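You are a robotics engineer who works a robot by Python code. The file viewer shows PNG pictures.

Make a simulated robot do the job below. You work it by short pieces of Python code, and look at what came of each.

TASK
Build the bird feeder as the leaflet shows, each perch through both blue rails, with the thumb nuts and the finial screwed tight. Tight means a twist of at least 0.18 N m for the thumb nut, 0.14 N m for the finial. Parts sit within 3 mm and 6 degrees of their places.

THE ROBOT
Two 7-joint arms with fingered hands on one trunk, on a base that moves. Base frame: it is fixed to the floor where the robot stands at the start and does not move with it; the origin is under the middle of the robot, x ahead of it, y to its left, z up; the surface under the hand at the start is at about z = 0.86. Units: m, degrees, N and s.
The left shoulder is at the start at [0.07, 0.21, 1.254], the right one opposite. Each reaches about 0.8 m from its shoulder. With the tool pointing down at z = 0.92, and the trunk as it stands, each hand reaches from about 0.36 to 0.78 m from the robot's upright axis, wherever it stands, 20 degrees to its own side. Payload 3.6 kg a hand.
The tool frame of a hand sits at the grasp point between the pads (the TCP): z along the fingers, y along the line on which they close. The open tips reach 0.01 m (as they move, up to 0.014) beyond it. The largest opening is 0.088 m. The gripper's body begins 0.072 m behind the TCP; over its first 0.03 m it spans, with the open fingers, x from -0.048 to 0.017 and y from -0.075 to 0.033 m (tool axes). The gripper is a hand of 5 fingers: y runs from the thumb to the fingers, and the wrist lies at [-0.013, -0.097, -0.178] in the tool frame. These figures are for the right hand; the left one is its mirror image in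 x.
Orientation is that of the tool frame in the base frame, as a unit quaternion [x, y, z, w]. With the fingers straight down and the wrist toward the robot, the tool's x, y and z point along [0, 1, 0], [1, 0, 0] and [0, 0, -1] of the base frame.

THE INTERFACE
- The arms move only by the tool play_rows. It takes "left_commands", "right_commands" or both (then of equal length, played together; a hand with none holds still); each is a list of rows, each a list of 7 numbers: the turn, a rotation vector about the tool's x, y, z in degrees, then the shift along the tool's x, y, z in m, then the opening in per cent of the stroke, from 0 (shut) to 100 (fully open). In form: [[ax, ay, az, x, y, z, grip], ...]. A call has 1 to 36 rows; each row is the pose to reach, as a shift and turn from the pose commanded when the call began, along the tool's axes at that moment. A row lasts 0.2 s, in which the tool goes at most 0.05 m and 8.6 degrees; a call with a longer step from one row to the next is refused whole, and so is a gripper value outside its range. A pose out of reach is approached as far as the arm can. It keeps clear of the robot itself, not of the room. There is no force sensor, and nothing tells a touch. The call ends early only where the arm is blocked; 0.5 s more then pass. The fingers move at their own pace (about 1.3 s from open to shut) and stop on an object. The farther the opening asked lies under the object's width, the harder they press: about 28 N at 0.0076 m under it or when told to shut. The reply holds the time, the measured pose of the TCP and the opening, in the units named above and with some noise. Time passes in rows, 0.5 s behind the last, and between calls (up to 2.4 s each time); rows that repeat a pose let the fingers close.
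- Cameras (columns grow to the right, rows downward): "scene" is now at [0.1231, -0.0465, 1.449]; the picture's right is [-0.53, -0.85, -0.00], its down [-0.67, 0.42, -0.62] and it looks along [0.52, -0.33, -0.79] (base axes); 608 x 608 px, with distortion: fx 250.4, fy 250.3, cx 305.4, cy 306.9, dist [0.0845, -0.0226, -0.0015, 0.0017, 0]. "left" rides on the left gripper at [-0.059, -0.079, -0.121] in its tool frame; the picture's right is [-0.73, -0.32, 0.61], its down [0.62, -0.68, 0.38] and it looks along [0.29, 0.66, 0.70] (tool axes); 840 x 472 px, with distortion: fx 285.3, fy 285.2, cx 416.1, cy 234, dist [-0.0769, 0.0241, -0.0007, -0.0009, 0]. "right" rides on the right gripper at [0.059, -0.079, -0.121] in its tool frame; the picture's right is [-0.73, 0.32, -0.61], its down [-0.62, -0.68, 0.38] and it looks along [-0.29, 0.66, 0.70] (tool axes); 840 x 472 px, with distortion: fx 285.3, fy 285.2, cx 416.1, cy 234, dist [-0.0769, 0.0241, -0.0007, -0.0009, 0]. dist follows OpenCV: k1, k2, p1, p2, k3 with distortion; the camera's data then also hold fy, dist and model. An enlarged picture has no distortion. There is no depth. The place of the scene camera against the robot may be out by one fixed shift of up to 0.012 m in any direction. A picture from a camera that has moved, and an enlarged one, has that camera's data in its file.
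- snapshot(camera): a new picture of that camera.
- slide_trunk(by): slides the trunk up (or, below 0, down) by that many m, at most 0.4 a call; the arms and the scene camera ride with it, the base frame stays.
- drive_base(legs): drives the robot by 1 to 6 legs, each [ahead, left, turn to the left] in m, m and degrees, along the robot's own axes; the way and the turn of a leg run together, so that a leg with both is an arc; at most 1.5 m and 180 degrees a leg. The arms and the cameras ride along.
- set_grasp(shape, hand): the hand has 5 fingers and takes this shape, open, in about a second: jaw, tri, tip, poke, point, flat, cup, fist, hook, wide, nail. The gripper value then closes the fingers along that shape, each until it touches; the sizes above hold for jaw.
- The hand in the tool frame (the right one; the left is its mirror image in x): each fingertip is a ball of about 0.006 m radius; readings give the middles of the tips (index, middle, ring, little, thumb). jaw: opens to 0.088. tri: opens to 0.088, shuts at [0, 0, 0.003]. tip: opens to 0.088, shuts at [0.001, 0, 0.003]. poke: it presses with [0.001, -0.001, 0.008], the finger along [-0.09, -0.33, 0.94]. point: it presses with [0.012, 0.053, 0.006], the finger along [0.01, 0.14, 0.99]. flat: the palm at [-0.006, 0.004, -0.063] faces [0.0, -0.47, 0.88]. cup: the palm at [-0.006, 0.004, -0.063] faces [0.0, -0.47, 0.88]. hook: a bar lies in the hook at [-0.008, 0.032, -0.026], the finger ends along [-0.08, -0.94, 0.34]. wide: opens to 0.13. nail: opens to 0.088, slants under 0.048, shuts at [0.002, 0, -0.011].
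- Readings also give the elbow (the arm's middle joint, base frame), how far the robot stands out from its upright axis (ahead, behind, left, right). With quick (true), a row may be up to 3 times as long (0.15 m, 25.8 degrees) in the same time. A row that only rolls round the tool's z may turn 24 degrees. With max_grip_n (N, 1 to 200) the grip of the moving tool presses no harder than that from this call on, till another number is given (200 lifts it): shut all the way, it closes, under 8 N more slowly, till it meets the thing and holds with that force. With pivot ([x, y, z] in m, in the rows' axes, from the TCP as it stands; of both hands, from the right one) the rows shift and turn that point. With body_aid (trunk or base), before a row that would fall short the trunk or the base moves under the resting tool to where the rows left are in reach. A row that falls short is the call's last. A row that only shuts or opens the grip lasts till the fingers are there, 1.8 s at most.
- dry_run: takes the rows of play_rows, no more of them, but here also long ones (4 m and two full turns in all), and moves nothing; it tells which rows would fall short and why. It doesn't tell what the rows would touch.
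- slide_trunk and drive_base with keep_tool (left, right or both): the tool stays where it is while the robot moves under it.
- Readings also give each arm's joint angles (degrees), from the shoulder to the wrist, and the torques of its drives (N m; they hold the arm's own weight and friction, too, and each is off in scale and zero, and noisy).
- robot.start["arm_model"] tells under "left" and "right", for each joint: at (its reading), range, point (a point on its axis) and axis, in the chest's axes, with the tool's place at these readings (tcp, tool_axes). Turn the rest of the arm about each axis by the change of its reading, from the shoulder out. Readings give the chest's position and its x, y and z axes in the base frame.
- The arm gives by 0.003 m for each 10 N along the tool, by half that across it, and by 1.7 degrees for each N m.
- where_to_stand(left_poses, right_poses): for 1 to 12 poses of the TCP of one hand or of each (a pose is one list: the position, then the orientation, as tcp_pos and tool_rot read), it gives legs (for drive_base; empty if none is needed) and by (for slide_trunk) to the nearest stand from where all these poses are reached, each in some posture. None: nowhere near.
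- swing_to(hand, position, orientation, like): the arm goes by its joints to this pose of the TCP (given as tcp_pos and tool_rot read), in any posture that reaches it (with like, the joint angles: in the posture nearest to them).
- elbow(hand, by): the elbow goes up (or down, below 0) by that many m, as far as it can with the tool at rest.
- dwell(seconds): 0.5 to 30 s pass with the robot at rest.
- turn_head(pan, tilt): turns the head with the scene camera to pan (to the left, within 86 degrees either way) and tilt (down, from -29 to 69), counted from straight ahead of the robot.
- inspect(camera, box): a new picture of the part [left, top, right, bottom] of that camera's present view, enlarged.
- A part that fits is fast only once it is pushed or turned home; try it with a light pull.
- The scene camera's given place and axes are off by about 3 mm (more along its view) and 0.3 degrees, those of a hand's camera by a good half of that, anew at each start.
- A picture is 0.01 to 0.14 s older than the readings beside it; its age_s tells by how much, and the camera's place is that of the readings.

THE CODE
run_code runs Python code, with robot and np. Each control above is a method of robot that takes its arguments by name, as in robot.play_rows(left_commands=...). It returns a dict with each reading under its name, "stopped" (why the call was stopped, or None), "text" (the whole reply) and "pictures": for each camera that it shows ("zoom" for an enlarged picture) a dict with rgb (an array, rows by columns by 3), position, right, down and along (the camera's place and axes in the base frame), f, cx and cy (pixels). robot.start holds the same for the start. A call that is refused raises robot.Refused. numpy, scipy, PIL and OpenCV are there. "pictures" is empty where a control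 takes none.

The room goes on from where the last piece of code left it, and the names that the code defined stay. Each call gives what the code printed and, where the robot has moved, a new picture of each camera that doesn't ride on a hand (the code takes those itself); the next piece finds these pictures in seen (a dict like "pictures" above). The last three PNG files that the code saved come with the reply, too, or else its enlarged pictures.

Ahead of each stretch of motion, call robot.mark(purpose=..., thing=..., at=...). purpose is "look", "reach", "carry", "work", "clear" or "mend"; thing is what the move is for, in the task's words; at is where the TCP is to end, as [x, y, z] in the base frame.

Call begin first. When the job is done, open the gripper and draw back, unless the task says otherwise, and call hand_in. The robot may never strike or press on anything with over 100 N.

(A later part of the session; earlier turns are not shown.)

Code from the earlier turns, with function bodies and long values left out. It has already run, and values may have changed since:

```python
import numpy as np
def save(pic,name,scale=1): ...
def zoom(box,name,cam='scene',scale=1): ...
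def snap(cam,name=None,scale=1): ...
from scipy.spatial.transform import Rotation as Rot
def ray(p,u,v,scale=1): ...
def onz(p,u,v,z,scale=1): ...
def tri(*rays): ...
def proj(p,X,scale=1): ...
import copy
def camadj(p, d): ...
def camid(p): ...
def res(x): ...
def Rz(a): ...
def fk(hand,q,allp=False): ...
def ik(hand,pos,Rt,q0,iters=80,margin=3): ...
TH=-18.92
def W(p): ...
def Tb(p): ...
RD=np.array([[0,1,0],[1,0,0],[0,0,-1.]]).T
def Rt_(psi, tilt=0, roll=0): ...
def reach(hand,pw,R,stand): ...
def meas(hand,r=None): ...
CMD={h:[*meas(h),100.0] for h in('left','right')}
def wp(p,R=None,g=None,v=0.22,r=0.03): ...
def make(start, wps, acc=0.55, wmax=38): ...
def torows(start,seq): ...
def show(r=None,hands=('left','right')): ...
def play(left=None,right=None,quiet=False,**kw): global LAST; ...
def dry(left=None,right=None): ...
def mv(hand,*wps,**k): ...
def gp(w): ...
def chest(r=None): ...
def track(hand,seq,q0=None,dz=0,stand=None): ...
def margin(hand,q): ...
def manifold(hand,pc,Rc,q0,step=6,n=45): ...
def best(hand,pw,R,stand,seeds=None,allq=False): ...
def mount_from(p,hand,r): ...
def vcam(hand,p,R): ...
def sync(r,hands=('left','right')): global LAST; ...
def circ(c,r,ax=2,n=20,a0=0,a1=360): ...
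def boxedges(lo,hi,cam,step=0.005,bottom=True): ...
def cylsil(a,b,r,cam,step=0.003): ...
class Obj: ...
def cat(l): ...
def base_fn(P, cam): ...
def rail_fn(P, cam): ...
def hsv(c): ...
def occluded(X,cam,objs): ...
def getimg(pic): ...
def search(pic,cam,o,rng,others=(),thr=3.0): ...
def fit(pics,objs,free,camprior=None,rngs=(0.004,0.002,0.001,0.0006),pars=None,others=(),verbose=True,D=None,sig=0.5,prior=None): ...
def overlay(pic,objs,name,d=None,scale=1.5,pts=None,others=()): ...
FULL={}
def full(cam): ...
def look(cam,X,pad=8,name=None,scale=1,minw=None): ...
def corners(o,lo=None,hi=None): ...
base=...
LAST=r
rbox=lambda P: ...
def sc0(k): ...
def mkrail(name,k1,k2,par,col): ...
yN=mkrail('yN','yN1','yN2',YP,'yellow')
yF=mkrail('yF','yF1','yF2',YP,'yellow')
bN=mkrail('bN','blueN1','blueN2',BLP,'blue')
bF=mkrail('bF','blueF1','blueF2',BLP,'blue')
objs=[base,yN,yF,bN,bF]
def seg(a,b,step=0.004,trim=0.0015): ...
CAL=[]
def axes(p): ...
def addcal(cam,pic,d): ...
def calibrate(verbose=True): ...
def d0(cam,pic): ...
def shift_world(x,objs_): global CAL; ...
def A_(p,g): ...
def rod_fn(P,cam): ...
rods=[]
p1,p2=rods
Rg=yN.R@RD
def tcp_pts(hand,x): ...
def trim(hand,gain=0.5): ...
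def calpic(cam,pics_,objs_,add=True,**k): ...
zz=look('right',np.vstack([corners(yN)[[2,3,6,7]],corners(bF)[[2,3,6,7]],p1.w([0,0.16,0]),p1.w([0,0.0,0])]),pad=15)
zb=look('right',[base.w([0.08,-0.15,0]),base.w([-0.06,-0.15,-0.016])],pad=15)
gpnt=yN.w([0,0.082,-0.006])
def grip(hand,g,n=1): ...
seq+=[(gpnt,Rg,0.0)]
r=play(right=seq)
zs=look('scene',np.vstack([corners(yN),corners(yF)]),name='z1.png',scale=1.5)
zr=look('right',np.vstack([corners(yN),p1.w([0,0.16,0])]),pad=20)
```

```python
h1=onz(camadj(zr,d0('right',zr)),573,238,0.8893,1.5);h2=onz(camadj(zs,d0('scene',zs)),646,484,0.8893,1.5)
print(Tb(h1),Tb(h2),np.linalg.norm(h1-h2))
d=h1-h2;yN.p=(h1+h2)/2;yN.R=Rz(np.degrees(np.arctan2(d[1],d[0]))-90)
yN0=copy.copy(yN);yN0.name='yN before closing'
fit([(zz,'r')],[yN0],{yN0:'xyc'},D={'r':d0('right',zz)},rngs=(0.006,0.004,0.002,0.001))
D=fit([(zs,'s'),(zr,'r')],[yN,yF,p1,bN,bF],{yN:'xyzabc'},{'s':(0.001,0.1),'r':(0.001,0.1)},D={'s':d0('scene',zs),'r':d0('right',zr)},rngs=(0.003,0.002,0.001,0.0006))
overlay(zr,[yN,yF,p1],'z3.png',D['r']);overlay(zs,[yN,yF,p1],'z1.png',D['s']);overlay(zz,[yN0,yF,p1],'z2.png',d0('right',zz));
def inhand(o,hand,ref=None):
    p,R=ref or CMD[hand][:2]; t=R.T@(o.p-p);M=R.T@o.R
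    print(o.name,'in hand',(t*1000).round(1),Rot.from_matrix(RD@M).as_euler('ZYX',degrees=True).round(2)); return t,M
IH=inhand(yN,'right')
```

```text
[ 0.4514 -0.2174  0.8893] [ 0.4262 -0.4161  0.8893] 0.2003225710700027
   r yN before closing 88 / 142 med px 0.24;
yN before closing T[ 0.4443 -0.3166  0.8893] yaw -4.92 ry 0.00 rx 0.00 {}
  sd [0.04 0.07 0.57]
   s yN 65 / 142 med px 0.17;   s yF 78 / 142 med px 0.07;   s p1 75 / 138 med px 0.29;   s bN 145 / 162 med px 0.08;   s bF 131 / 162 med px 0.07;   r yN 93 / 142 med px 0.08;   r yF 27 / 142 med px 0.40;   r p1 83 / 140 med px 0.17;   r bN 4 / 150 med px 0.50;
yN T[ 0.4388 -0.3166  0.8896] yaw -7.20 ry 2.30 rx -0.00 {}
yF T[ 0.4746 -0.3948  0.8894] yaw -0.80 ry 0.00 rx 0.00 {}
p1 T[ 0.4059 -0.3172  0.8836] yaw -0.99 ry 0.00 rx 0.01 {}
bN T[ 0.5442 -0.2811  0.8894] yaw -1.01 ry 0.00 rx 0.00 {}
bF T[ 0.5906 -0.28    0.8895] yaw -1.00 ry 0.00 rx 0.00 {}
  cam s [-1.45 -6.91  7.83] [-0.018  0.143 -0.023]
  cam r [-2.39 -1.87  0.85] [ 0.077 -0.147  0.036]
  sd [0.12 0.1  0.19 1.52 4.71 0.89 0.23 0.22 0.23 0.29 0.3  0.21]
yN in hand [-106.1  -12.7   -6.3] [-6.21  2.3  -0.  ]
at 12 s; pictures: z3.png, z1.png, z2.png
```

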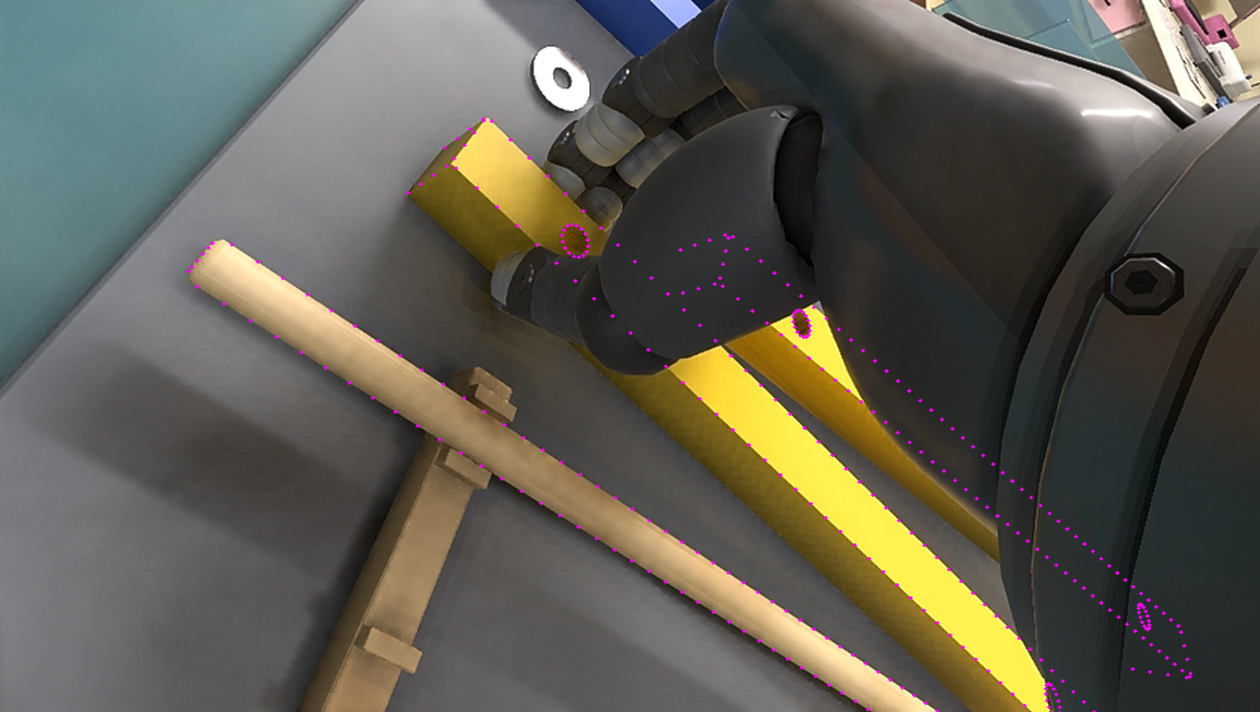

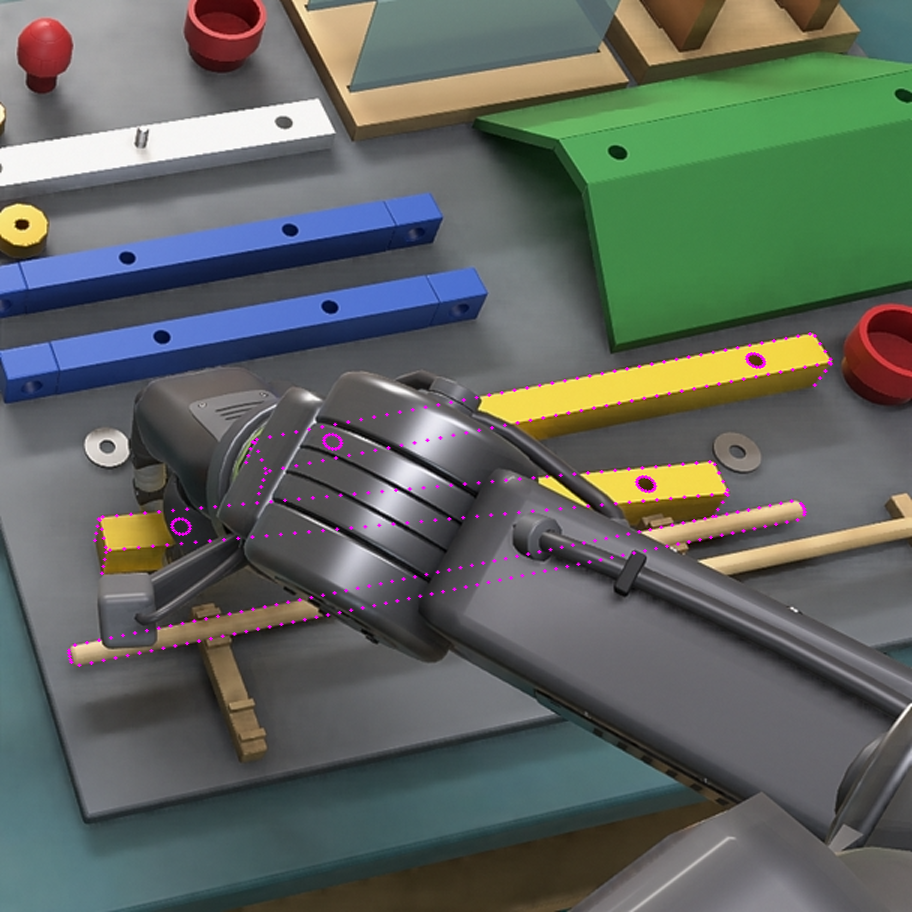

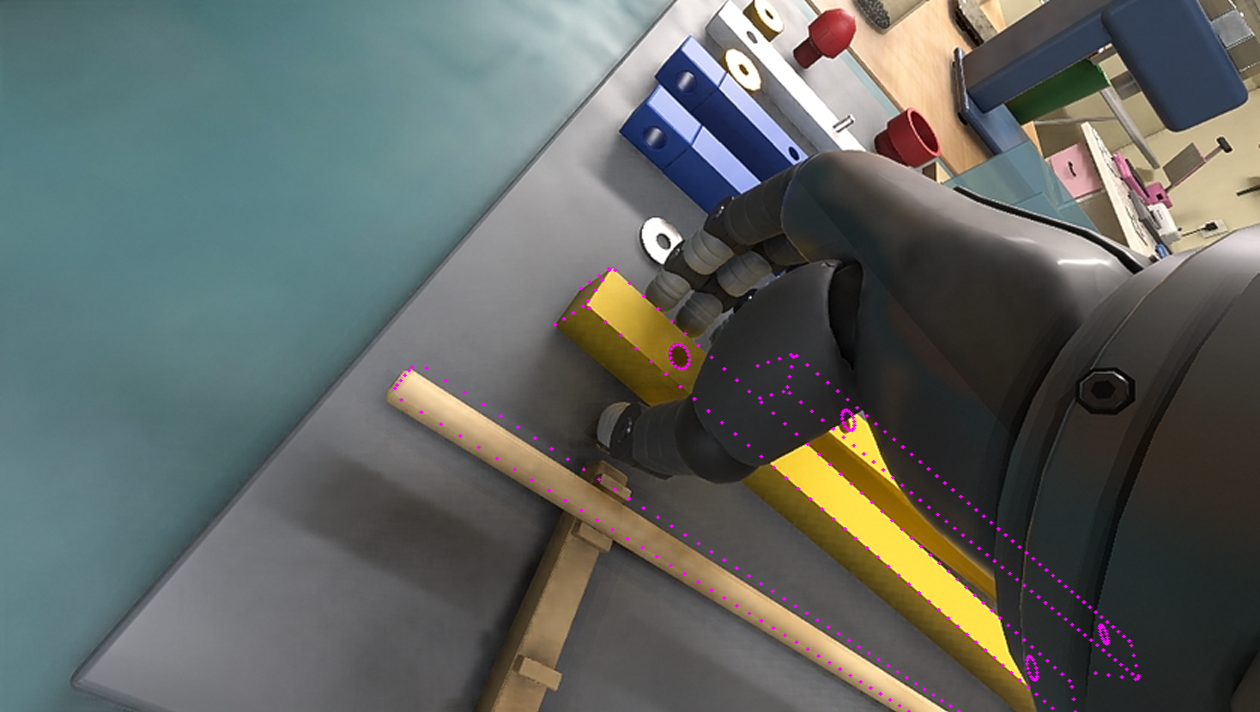

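```python
addcal('right',zr,D['r'])
CAL.pop(-2)
robot.mark(purpose='carry',thing='yellow rail',at=base.w([0.072,0.106,0.014]).tolist())
def attach(o,hand,ih,ref=None):
    p,R=ref or CMD[hand][:2]; o.p=p+R@ih[0];o.R=R@ih[1]
r=play(right=mv('right',wp(CMD['right'][0]+[0,0,0.055],v=0.12)));print(r['right_fingertips'])
attach(yN,'right',IH)
def survey(targets,cams=('scene','right'),refs=(),free=None,rngs=(0.006,0.004,0.002,0.001,0.0006),boxes=None,cp=None,names=True,prior=None,pars=None,others=()):
    pics_=[];D={}
    for c in cams:
        full(c)
        for b in (boxes or {}).get(c,[np.vstack([corners(o) for o in targets])]):
            b=np.atleast_2d(b); b=b[(b-FULL[c]['position'])@FULL[c]['along']>0.02]
            z=look(c,b,pad=12 if c=='scene' else 20);pics_.append((z,c))
        D[c]=d0(c,z)
    cp=cp or {c:(0.0007,0.1) for c in cams}
    allo=list(targets)+list(refs)
    if refs:
        try: D=fit(pics_,list(refs),{},cp,D=D,rngs=(0.003,0.0015),verbose=False,others=list(targets)+list(others))
        except ValueError: pass
    D=fit(pics_,allo,free if free is not None else {o:'xyzabc' for o in targets},cp,D=D,rngs=rngs,prior=prior,pars=pars,others=others)
    global SP,SD
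    SP,SD=pics_,D
    if names:
        for i,(z,c) in enumerate(pics_[:3]): overlay(z,allo,f'z{i+1}.png',D[c],scale=1.4,others=others)
    return D
survey([yN],refs=[yF,p1,bN,bF],rngs=(0.012,0.008,0.005,0.003,0.002,0.001,0.0006))
IH=inhand(yN,'right')
```

```text
t 13.7 stopped: None
  right T [ 0.4517 -0.211   0.9376] err mm [-1.6 -0.2 -0.7] deg [0.07 0.09 0.12] open 0.0064 q [-29.7, 45.2, 2.9, 128.6, 12.5, -65.4, 50.0] tq [2.95, 9.63, 2.74, 3.9, -0.22, 0.19, 0.03]
[[0.0037, 0.0108, 0.0042], [-0.0088, 0.0084, 0.0028], [-0.0225, 0.0067, -0.001], [-0.0365, 0.0056, -0.0095], [0.0048, -0.0106, 0.0023]]
   scene yN 31 / 142 med px 0.68;   scene yF 48 / 142 med px 0.27;   scene p1 67 / 138 med px 0.90;   scene bN 20 / 162 med px 0.36;   scene bF 121 / 162 med px 0.15;   right yN 30 / 142 med px 0.65;   right yF 10 / 142 med px 0.83;   right p1 83 / 140 med px 0.23;   right bN 24 / 150 med px 0.50;
yN T[ 0.437  -0.3114  0.9543] yaw -3.98 ry 27.47 rx 0.76 {}
yF T[ 0.4746 -0.3948  0.8894] yaw -0.80 ry 0.00 rx 0.00 {}
p1 T[ 0.4059 -0.3172  0.8836] yaw -0.99 ry 0.00 rx 0.01 {}
bN T[ 0.5442 -0.2811  0.8894] yaw -1.01 ry 0.00 rx 0.00 {}
bF T[ 0.5906 -0.28    0.8895] yaw -1.00 ry 0.00 rx 0.00 {}
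  cam scene [-3.66 -6.51  8.68] [-0.018  0.069  0.042]
  cam right [-4.45 -2.48  2.39] [-0.094 -0.099  0.283]
  sd [0.23 0.19 0.35 2.09 7.57 1.44 0.19 0.19 0.2  0.24 0.26 0.22]
yN in hand [-100.8  -14.5  -16. ] [-2.99 27.47  0.76]
at 14 s; pictures: scene, z1.png, z2.png
```

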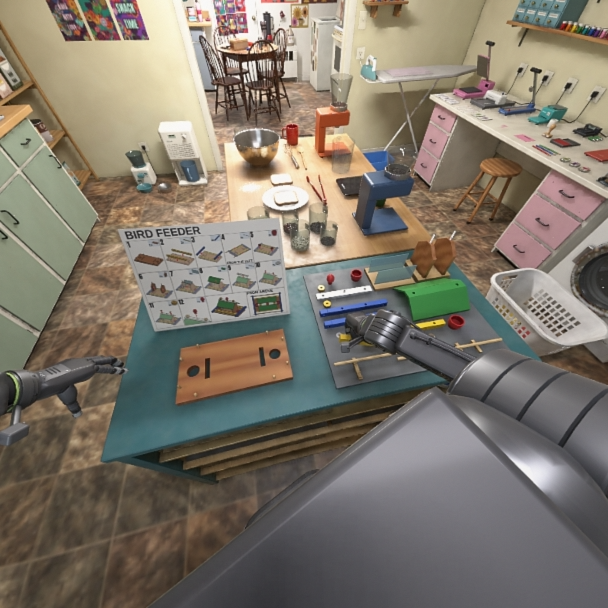

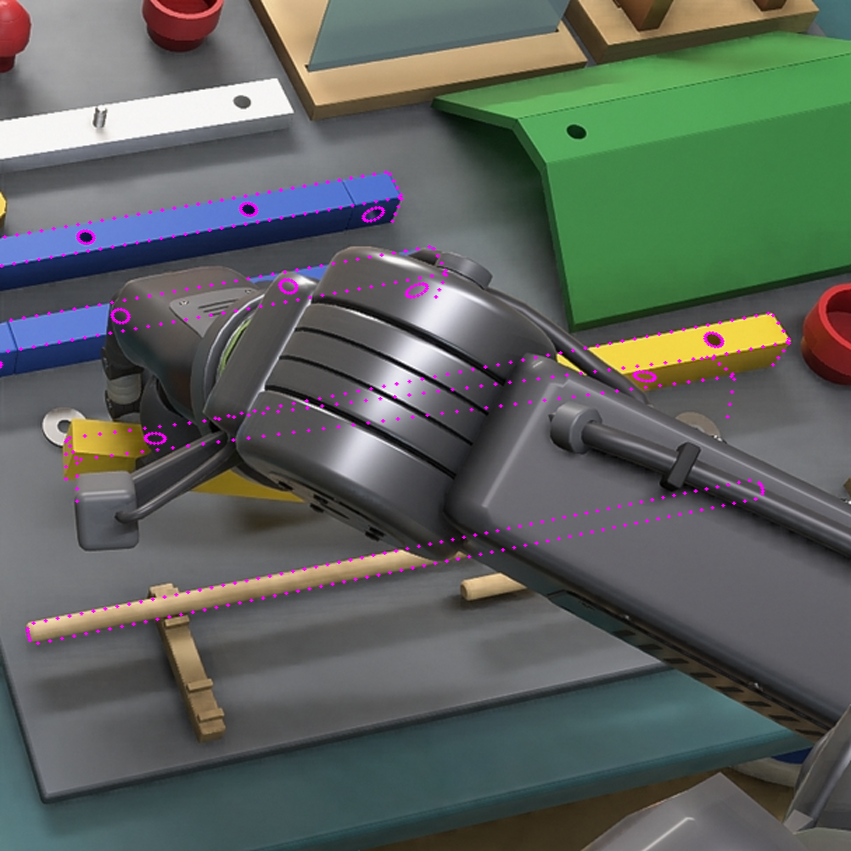

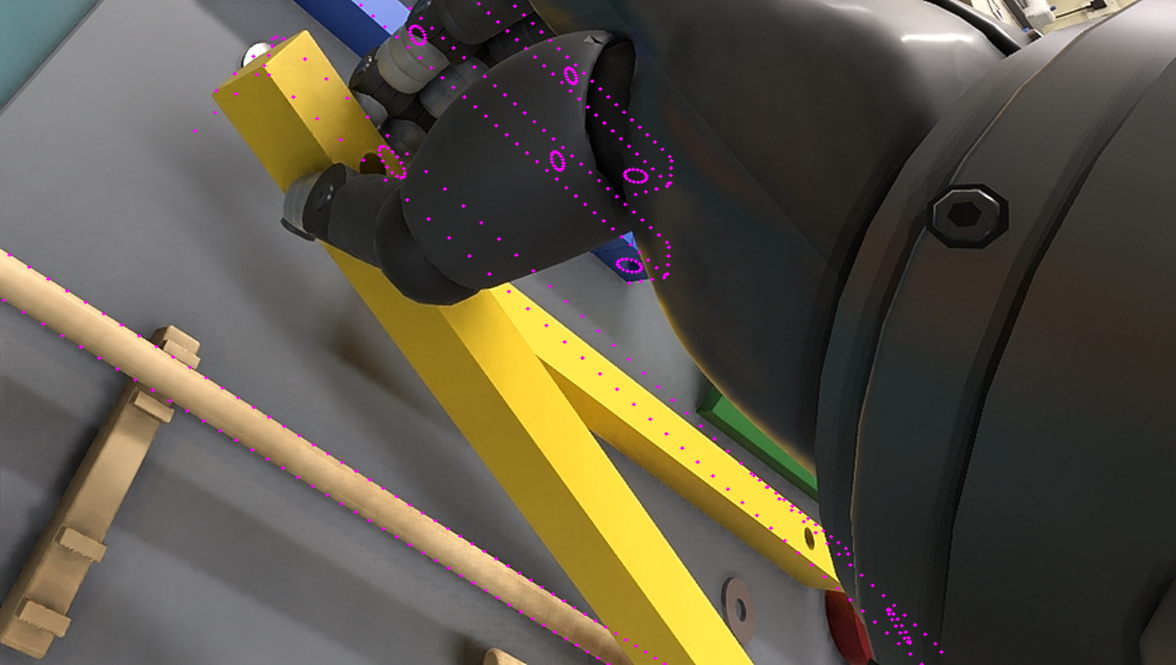

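```python
print(LAST['right_joint torques'])
zs,zr=SP[0][0],SP[1][0]
bestc=None
for yaw in(-9,-12,-15):
  for rx in(6,10,13):
    o=copy.copy(yN);o.R=Rz(TH+yaw)@Rot.from_euler('x',rx,degrees=True).as_matrix();o.p=CMD['right'][0]+[0,0,0.007]-o.R@np.array([0,0.106,0])
    try: fit([(zs,'s'),(zr,'r')],[o],{o:'xyzabc'},D={'s':d0('scene',zs),'r':d0('right',zr)},rngs=(0.005,0.003,0.002,0.001),verbose=False,prior={o:[.004,.004,.004,4,3,4]})
    except Exception as e: continue
    m=search(zr,camadj(zr,d0('right',zr)),o,0.0005);n=0 if m is None else len(m['idx'])
    print(yaw,rx,o,n)
    if bestc is None or n>bestc[0]: bestc=(n,o)
yN.p,yN.R=bestc[1].p,bestc[1].R
print(Tb(yN.w([0,-0.133,-0.02])),Tb(yN.w([0,0.133,-0.02])))
overlay(zr,[yN,p1,p2],'z2.png',d0('right',zr),scale=1.4);save(FULL['right'],'z1.png',1.4)
```

```text
[2.95, 9.63, 2.74, 3.9, -0.22, 0.19, 0.03]
-9 6 yN T[ 0.4374 -0.3146  0.9326] yaw -10.62 ry 0.31 rx 2.92 22
-9 10 yN T[ 0.4372 -0.315   0.927 ] yaw -11.25 ry 0.63 rx 4.72 27
-9 13 yN T[ 0.4272 -0.312   0.9269] yaw -15.22 ry -0.81 rx 6.23 75
-12 6 yN T[ 0.4325 -0.3135  0.9347] yaw -13.14 ry -1.03 rx 2.11 26
-12 10 yN T[ 0.425  -0.3111  0.9298] yaw -15.36 ry 0.60 rx 5.88 73
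-12 13 yN T[ 0.4264 -0.3115  0.928 ] yaw -15.08 ry -0.26 rx 6.32 77
-15 6 yN T[ 0.4228 -0.3106  0.9325] yaw -16.12 ry 1.77 rx 4.88 71
-15 10 yN T[ 0.4242 -0.3109  0.9308] yaw -15.62 ry 1.01 rx 5.54 73
-15 13 yN T[ 0.4254 -0.3112  0.9293] yaw -15.30 ry 0.34 rx 5.98 77
[ 0.3928 -0.4371  0.8935] [ 0.4614 -0.1817  0.9228]
at 14 s; pictures: z2.png, z1.png
```

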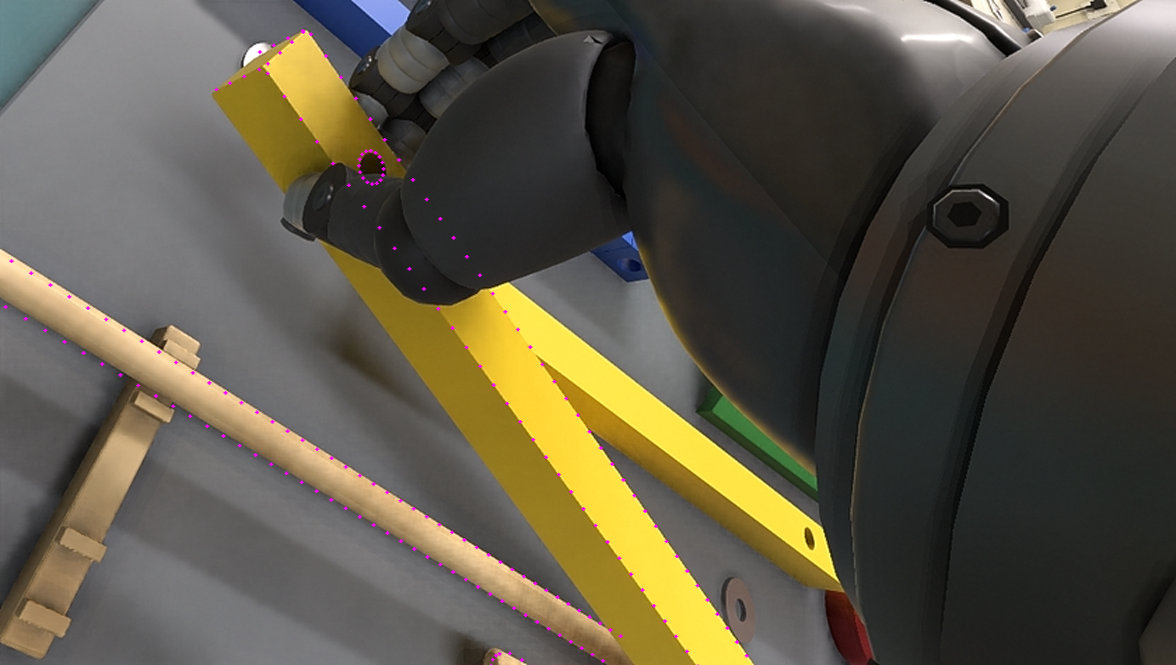

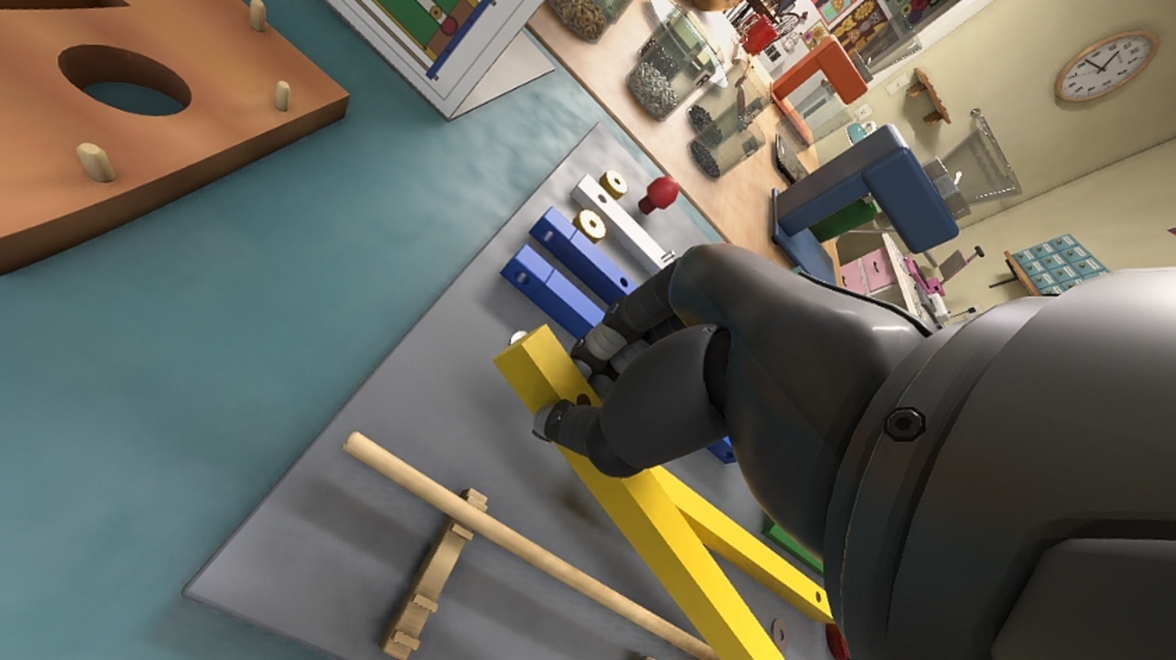

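```python
yN.par['bot']=1
D=fit([(zs,'s'),(zr,'r'),(FULL['right'],'r')],[yN,yF,p1,bN,bF],{yN:'xyzabc'},{'r':(0.0007,0.1),'s':(0.0005,0.05)},D={'s':d0('scene',zs),'r':d0('right',zr)},rngs=(0.002,0.001,0.0006))
print(Tb(yN.w([0,-0.133,-0.02])),Tb(yN.w([0,0.133,-0.02])))
overlay(zs,[yN,p1,p2],'z1.png',D['s'],scale=1.4)
z=zoom([430,380,620,472],'z2.png','right',1.3)
```

```text
s yN 38 / 191 med px 0.68;   s yF 55 / 142 med px 0.13;   s p1 54 / 138 med px 1.15;   s bN 20 / 162 med px 0.17;   s bF 121 / 162 med px 0.14;   r yN 99 / 183 med px 0.06;   r yF 86 / 142 med px 0.32;   r p1 83 / 140 med px 0.48;   r bN 24 / 150 med px 0.30;   r yN 96 / 183 med px 0.07;   r yF 85 / 142 med px 0.19;   r p1 93 / 140 med px 0.38;   r bN 48 / 150 med px 0.48;   r bF 40 / 150 med px 0.34;
yN T[ 0.4211 -0.3113  0.9349] yaw -16.37 ry 2.60 rx 4.38 {}
yF T[ 0.4746 -0.3948  0.8894] yaw -0.80 ry 0.00 rx 0.00 {}
p1 T[ 0.4059 -0.3172  0.8836] yaw -0.99 ry 0.00 rx 0.01 {}
bN T[ 0.5442 -0.2811  0.8894] yaw -1.01 ry 0.00 rx 0.00 {}
bF T[ 0.5906 -0.28    0.8895] yaw -1.00 ry 0.00 rx 0.00 {}
  cam r [-4.61 -2.83  3.05] [ 0.064 -0.173  0.204]
  cam s [-2.12 -6.81  7.92] [-0.012  0.113 -0.006]
  sd [0.18 0.09 0.24 2.67 2.47 2.14 0.08 0.09 0.12 0.36 0.43 0.2 ]
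[ 0.3829 -0.4367  0.9049] [ 0.4585 -0.1825  0.9251]
at 14 s; pictures: z1.png, z2.png
```

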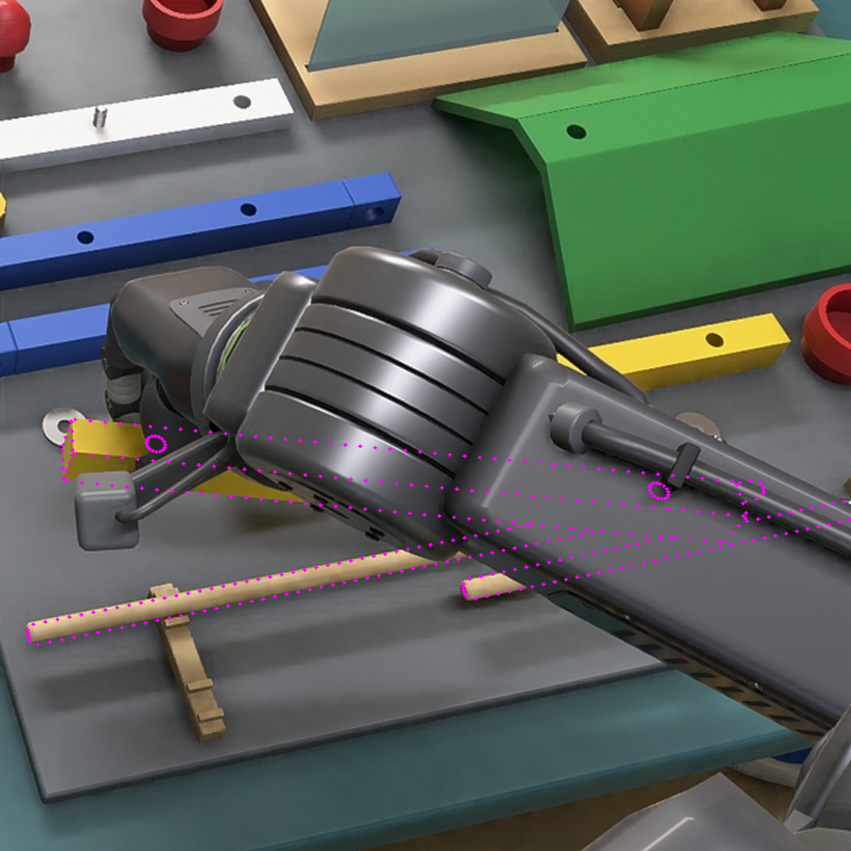

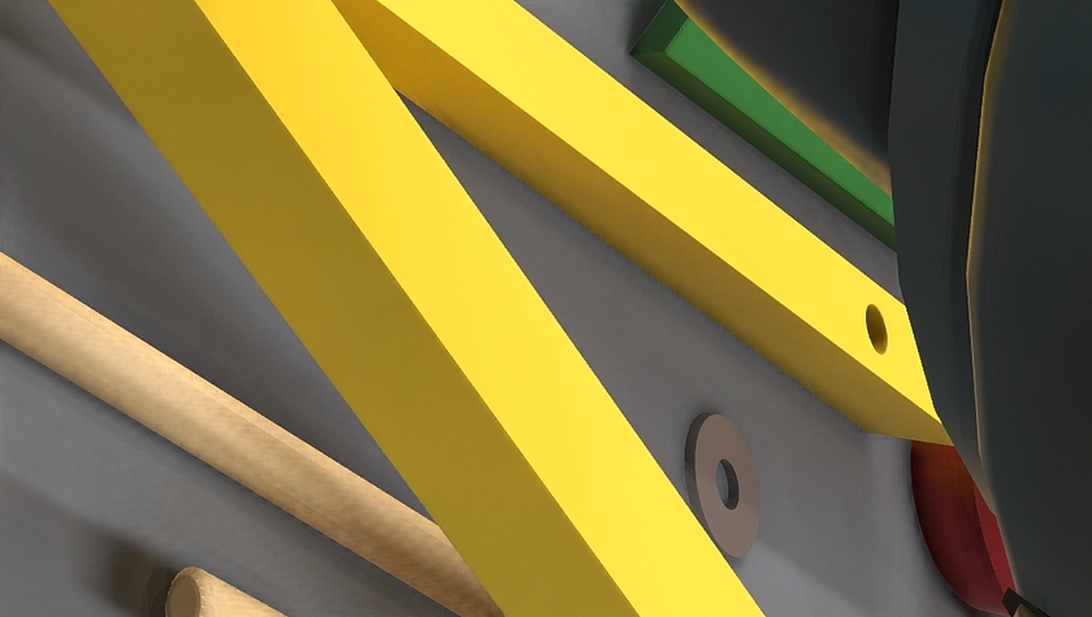

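```python
IH=inhand(yN,'right')
def hand_for(ih,po,Ro):
    R=Ro@ih[1].T; return po-R@ih[0],R
pH,RH=hand_for(IH,base.w([0.072,0,0.02+0.026]),base.R)
p0=CMD['right'][0]
seq=mv('right',wp(p0+[0,0,0.03]+W([0.01,0.02,0]),RH,v=0.08),wp([*pH[:2],p0[2]+0.03],RH,v=0.15),wp(pH,v=0.06),acc=0.25)
print(len(seq),Tb(pH));r=dry(right=seq)
if 'every row' in r['text']:
    r=play(right=seq);print(r['right_fingertips'],r['right_elbow'])
    for c in('left','right'): full(c)
    save(FULL['left'],'z1.png',1.4);save(FULL['right'],'z2.png',1.4)
```

```text
yN in hand [-101.   -30.4    3.4] [-15.38   2.6    4.38]
23 [0.5582 0.217  0.9196]
every row is in reach
right fingertips at the last pose, as now bent (base frame): [[0.608, 0.028, 0.915], [0.605, 0.015, 0.917], [0.601, 0.002, 0.922], [0.6, -0.011, 0.932], [0.586, 0.029, 0.916]]
t 19.6 stopped: None
  right T [0.5568 0.2175 0.9194] err mm [-1.4  0.5 -0.2] deg [0.21 0.14 0.32] open 0.0064 q [61.7, 3.7, -91.9, 62.1, 25.7, -66.1, 78.1] tq [19.69, -2.17, 3.21, 1.81, -0.26, 0.01, 0.02]
[[0.0064, 0.0106, 0.0034], [-0.0095, 0.0073, 0.0022], [-0.0237, 0.0071, -0.001], [-0.0348, 0.006, -0.0105], [0.001, -0.0131, 0.003]] [0.3438, -0.2017, 1.1869]
at 20 s; pictures: scene, z1.png, z2.png
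```

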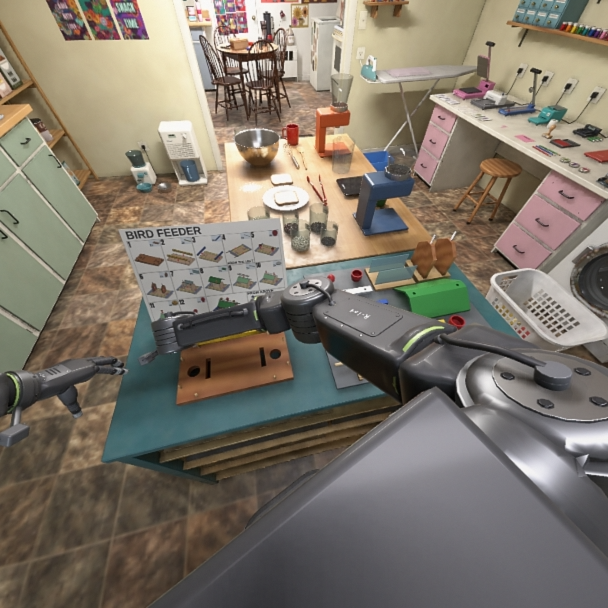

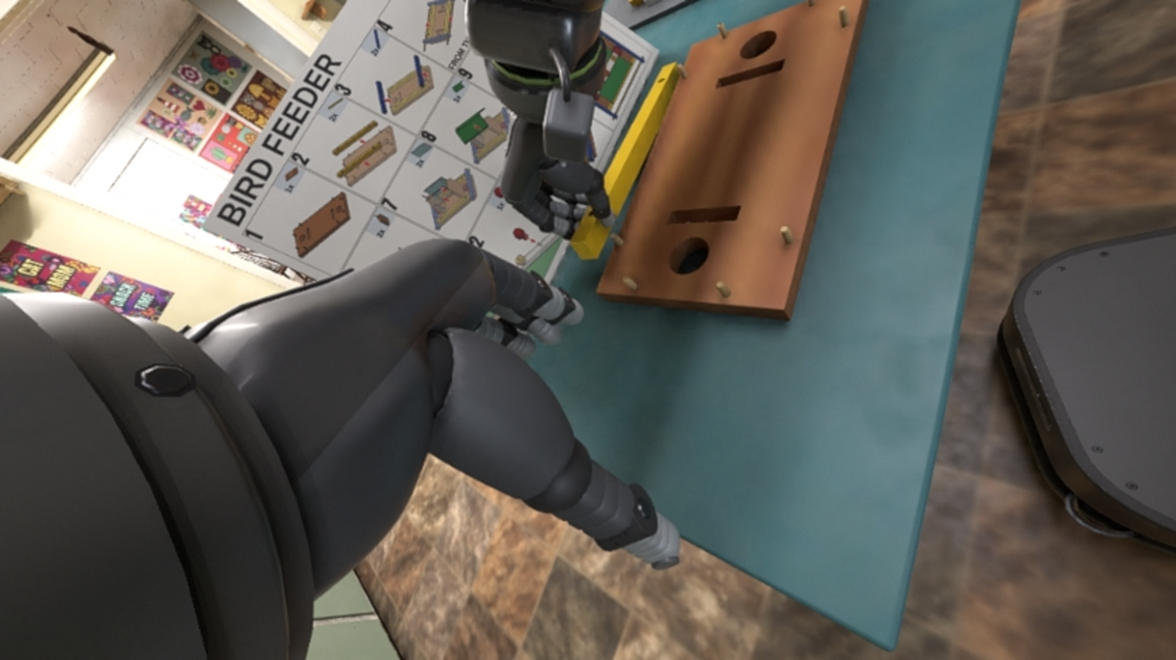

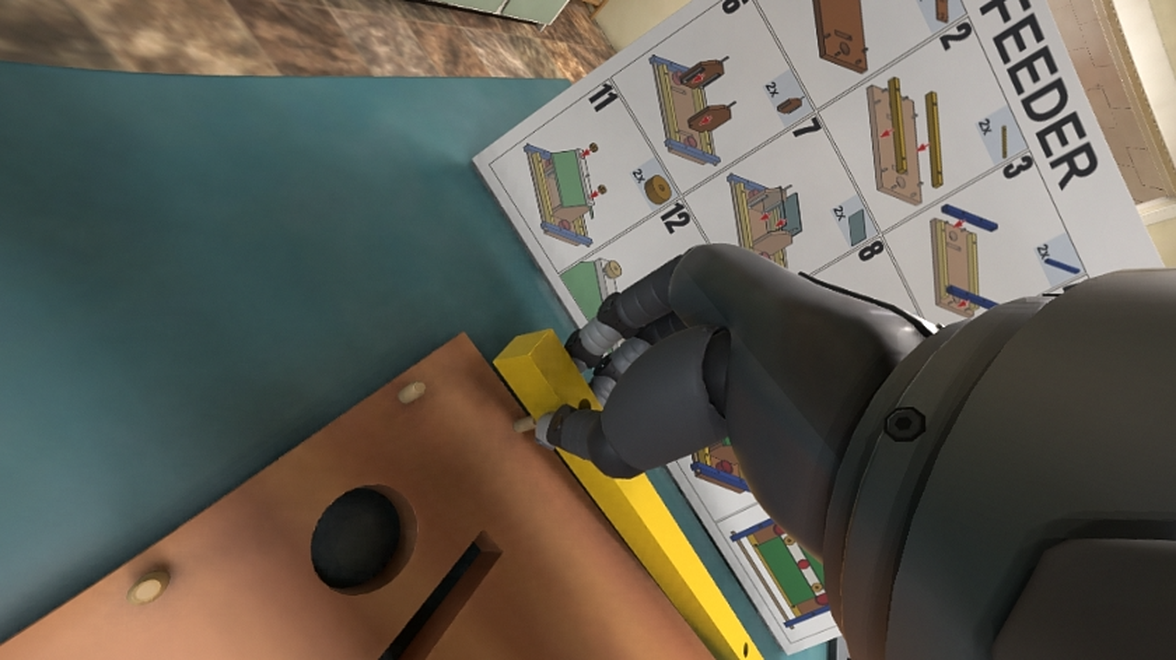

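```python
attach(yN,'right',IH)
bx={'scene':[corners(base)],'left':[np.vstack([corners(yN),corners(base)[[4,5,6,7]]]),corners(base)],'right':[np.vstack([corners(yN),base.w([[0,0.14,0],[-0.04,0.14,0]])])]}
survey([yN],cams=('left','right','scene'),refs=[base],boxes=bx,rngs=(0.008,0.006,0.004,0.003,0.002,0.001,0.0006),cp={c:(0.001,0.12) for c in bx})
def rel(o,pts): 
    x=base.loc(o.w(pts))*1000; print(o.name,'in base frame mm',x.round(2).tolist()); return x
rel(yN,[[0,0.1,-0.02],[0,-0.1,-0.02]]);inhand(yN,'right');
```

```text
left yN 40 / 191 med px 0.72;   left base 272 / 299 med px 0.18;   left yN 39 / 191 med px 0.78;   left base 273 / 299 med px 0.17;   right yN 56 / 183 med px 0.30;   right base 104 / 282 med px 0.27;   scene yN 43 / 183 med px 0.44;   scene base 268 / 296 med px 0.18;
yN T[0.5517 0.1127 0.9259] yaw 0.45 ry -5.86 rx 1.70 {}
base T[0.4837 0.1116 0.8781] yaw -0.04 ry 0.00 rx 0.00 {}
  cam scene [-1.29 -7.18  7.59] [-0.009  0.154 -0.002]
  cam left [ 1.34 -2.95 -2.01] [-0.025 -0.049  0.02 ]
  cam right [-3.8  -1.46  1.74] [ 0.043 -0.076  0.094]
  sd [0.27 0.13 0.31 2.94 4.22 2.56 0.24 0.27 0.2  0.36 0.36 0.29]
yN in base frame mm [[68.87, 101.67, 30.84], [71.19, -98.23, 24.95]]
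yN in hand [-99.1 -34.    1.3] [-15.34  -3.28   6.1 ]
at 20 s; pictures: z1.png, z2.png, z3.png
```

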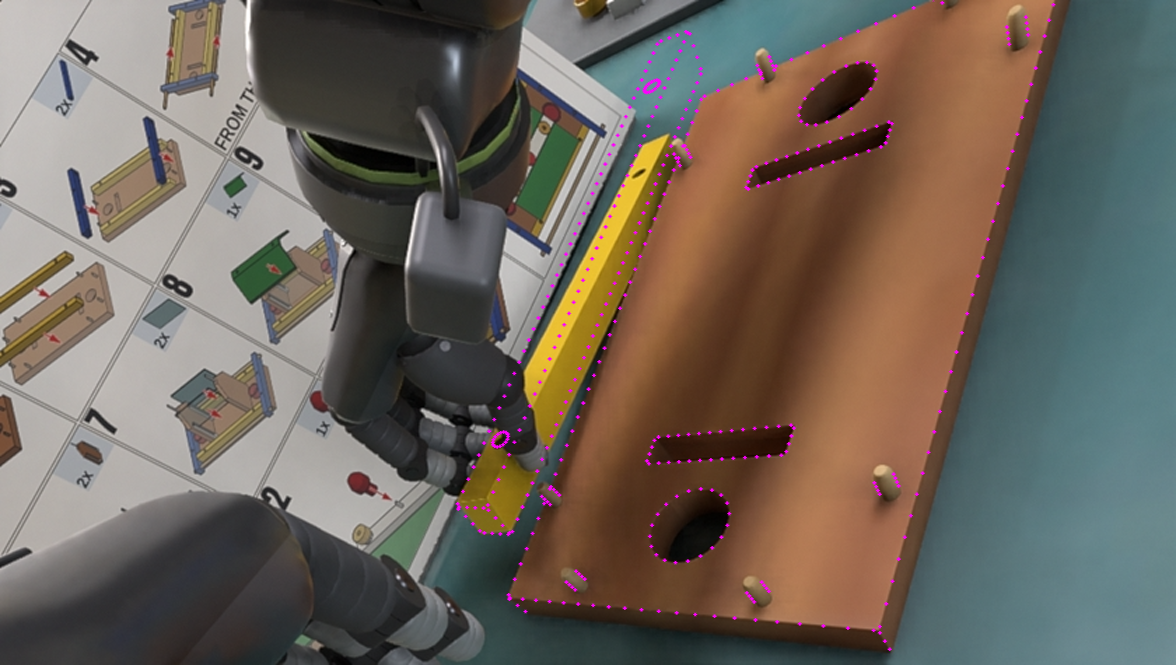

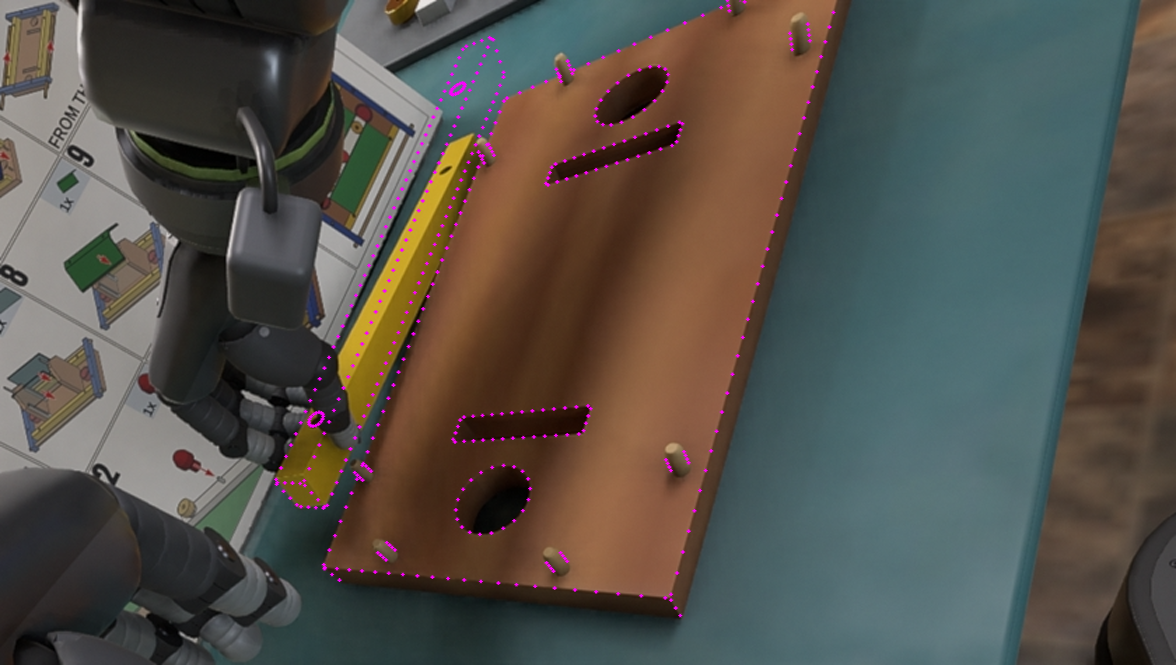

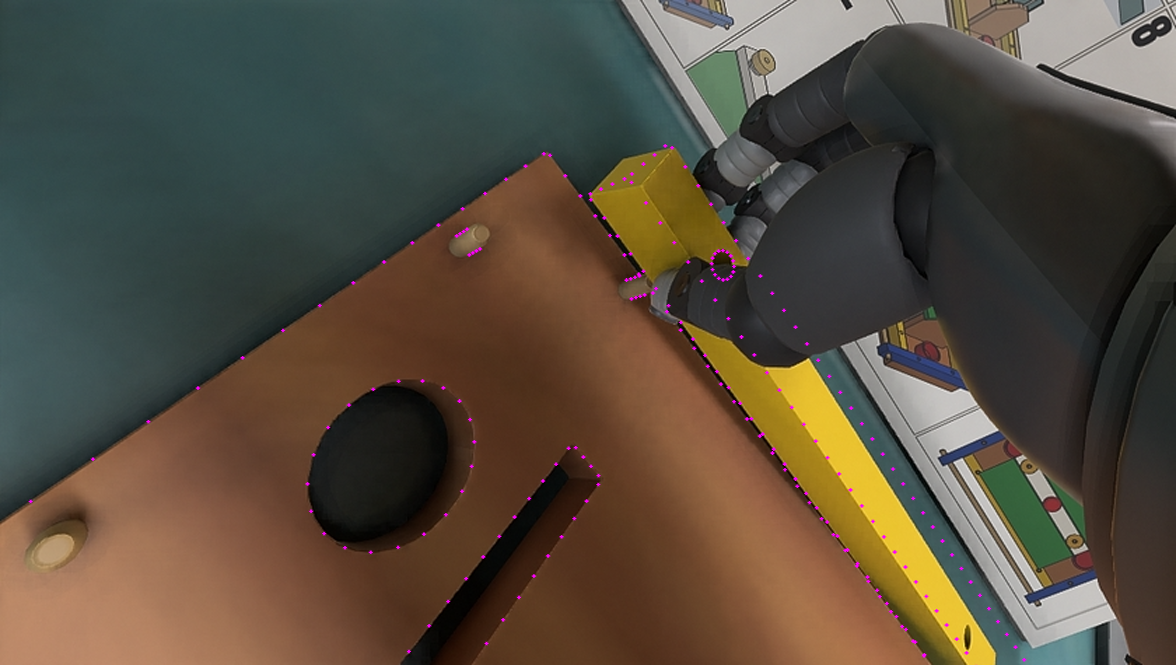

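```python
cl=camadj(SP[0][0],SD['left']);cr=camadj(SP[2][0],SD['right'])
h2,e=tri(ray(cl,638,173,1.4),ray(cr,967,637,1.4));print(base.loc(h2),e)
def from2(h1,h2,roll=0):
    y=(h1-h2)/np.linalg.norm(h1-h2);x=np.cross(y,[0,0,1]);x/=np.linalg.norm(x);return np.array([x,y,np.cross(x,y)]).T
h1=yN.w([0,0.1,0]);yN.R=from2(h1,h2);yN.p=(h1+h2)/2
D=fit(SP,[yN,base],{yN:'xyzabc'},{c:(0.001,0.12) for c in SD},D=SD,rngs=(0.004,0.003,0.002,0.001,0.0006))
rel(yN,[[0,0.1,-0.02],[0,-0.1,-0.02],[0,-0.133,-0.02]]);inhand(yN,'right')
for i in(0,2,3): overlay(SP[i][0],[yN,base],f'z{i}.png',D[SP[i][1]],scale=1.4)
```

```text
[ 0.0935 -0.0927  0.0103] [0.0002 0.0002]
   left yN 156 / 191 med px 0.14;   left base 272 / 299 med px 0.18;   left yN 156 / 191 med px 0.14;   left base 274 / 299 med px 0.17;   right yN 151 / 191 med px 0.09;   right base 104 / 282 med px 0.30;   scene yN 48 / 183 med px 0.28;   scene base 282 / 296 med px 0.17;
yN T[0.5666 0.1136 0.9058] yaw 6.61 ry -2.77 rx 11.05 {}
base T[0.4837 0.1116 0.8781] yaw -0.04 ry 0.00 rx 0.00 {}
  cam left [ 1.23 -2.92 -2.17] [-0.035 -0.079  0.02 ]
  cam right [-3.79 -1.67  1.69] [ 0.11  -0.074  0.095]
  cam scene [-1.36 -7.21  7.8 ] [-0.016  0.147  0.009]
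  sd [0.1  0.08 0.1  0.64 2.28 0.65 0.11 0.06 0.14 0.3  0.4  0.18]
yN in base frame mm [[71.08, 103.34, 27.18], [95.63, -91.42, -11.1], [99.68, -123.56, -17.41]]
yN in hand [-100.4  -19.9   22. ] [-8.97 -0.68 15.69]
at 20 s; pictures: z0.png, z2.png, z3.png
```

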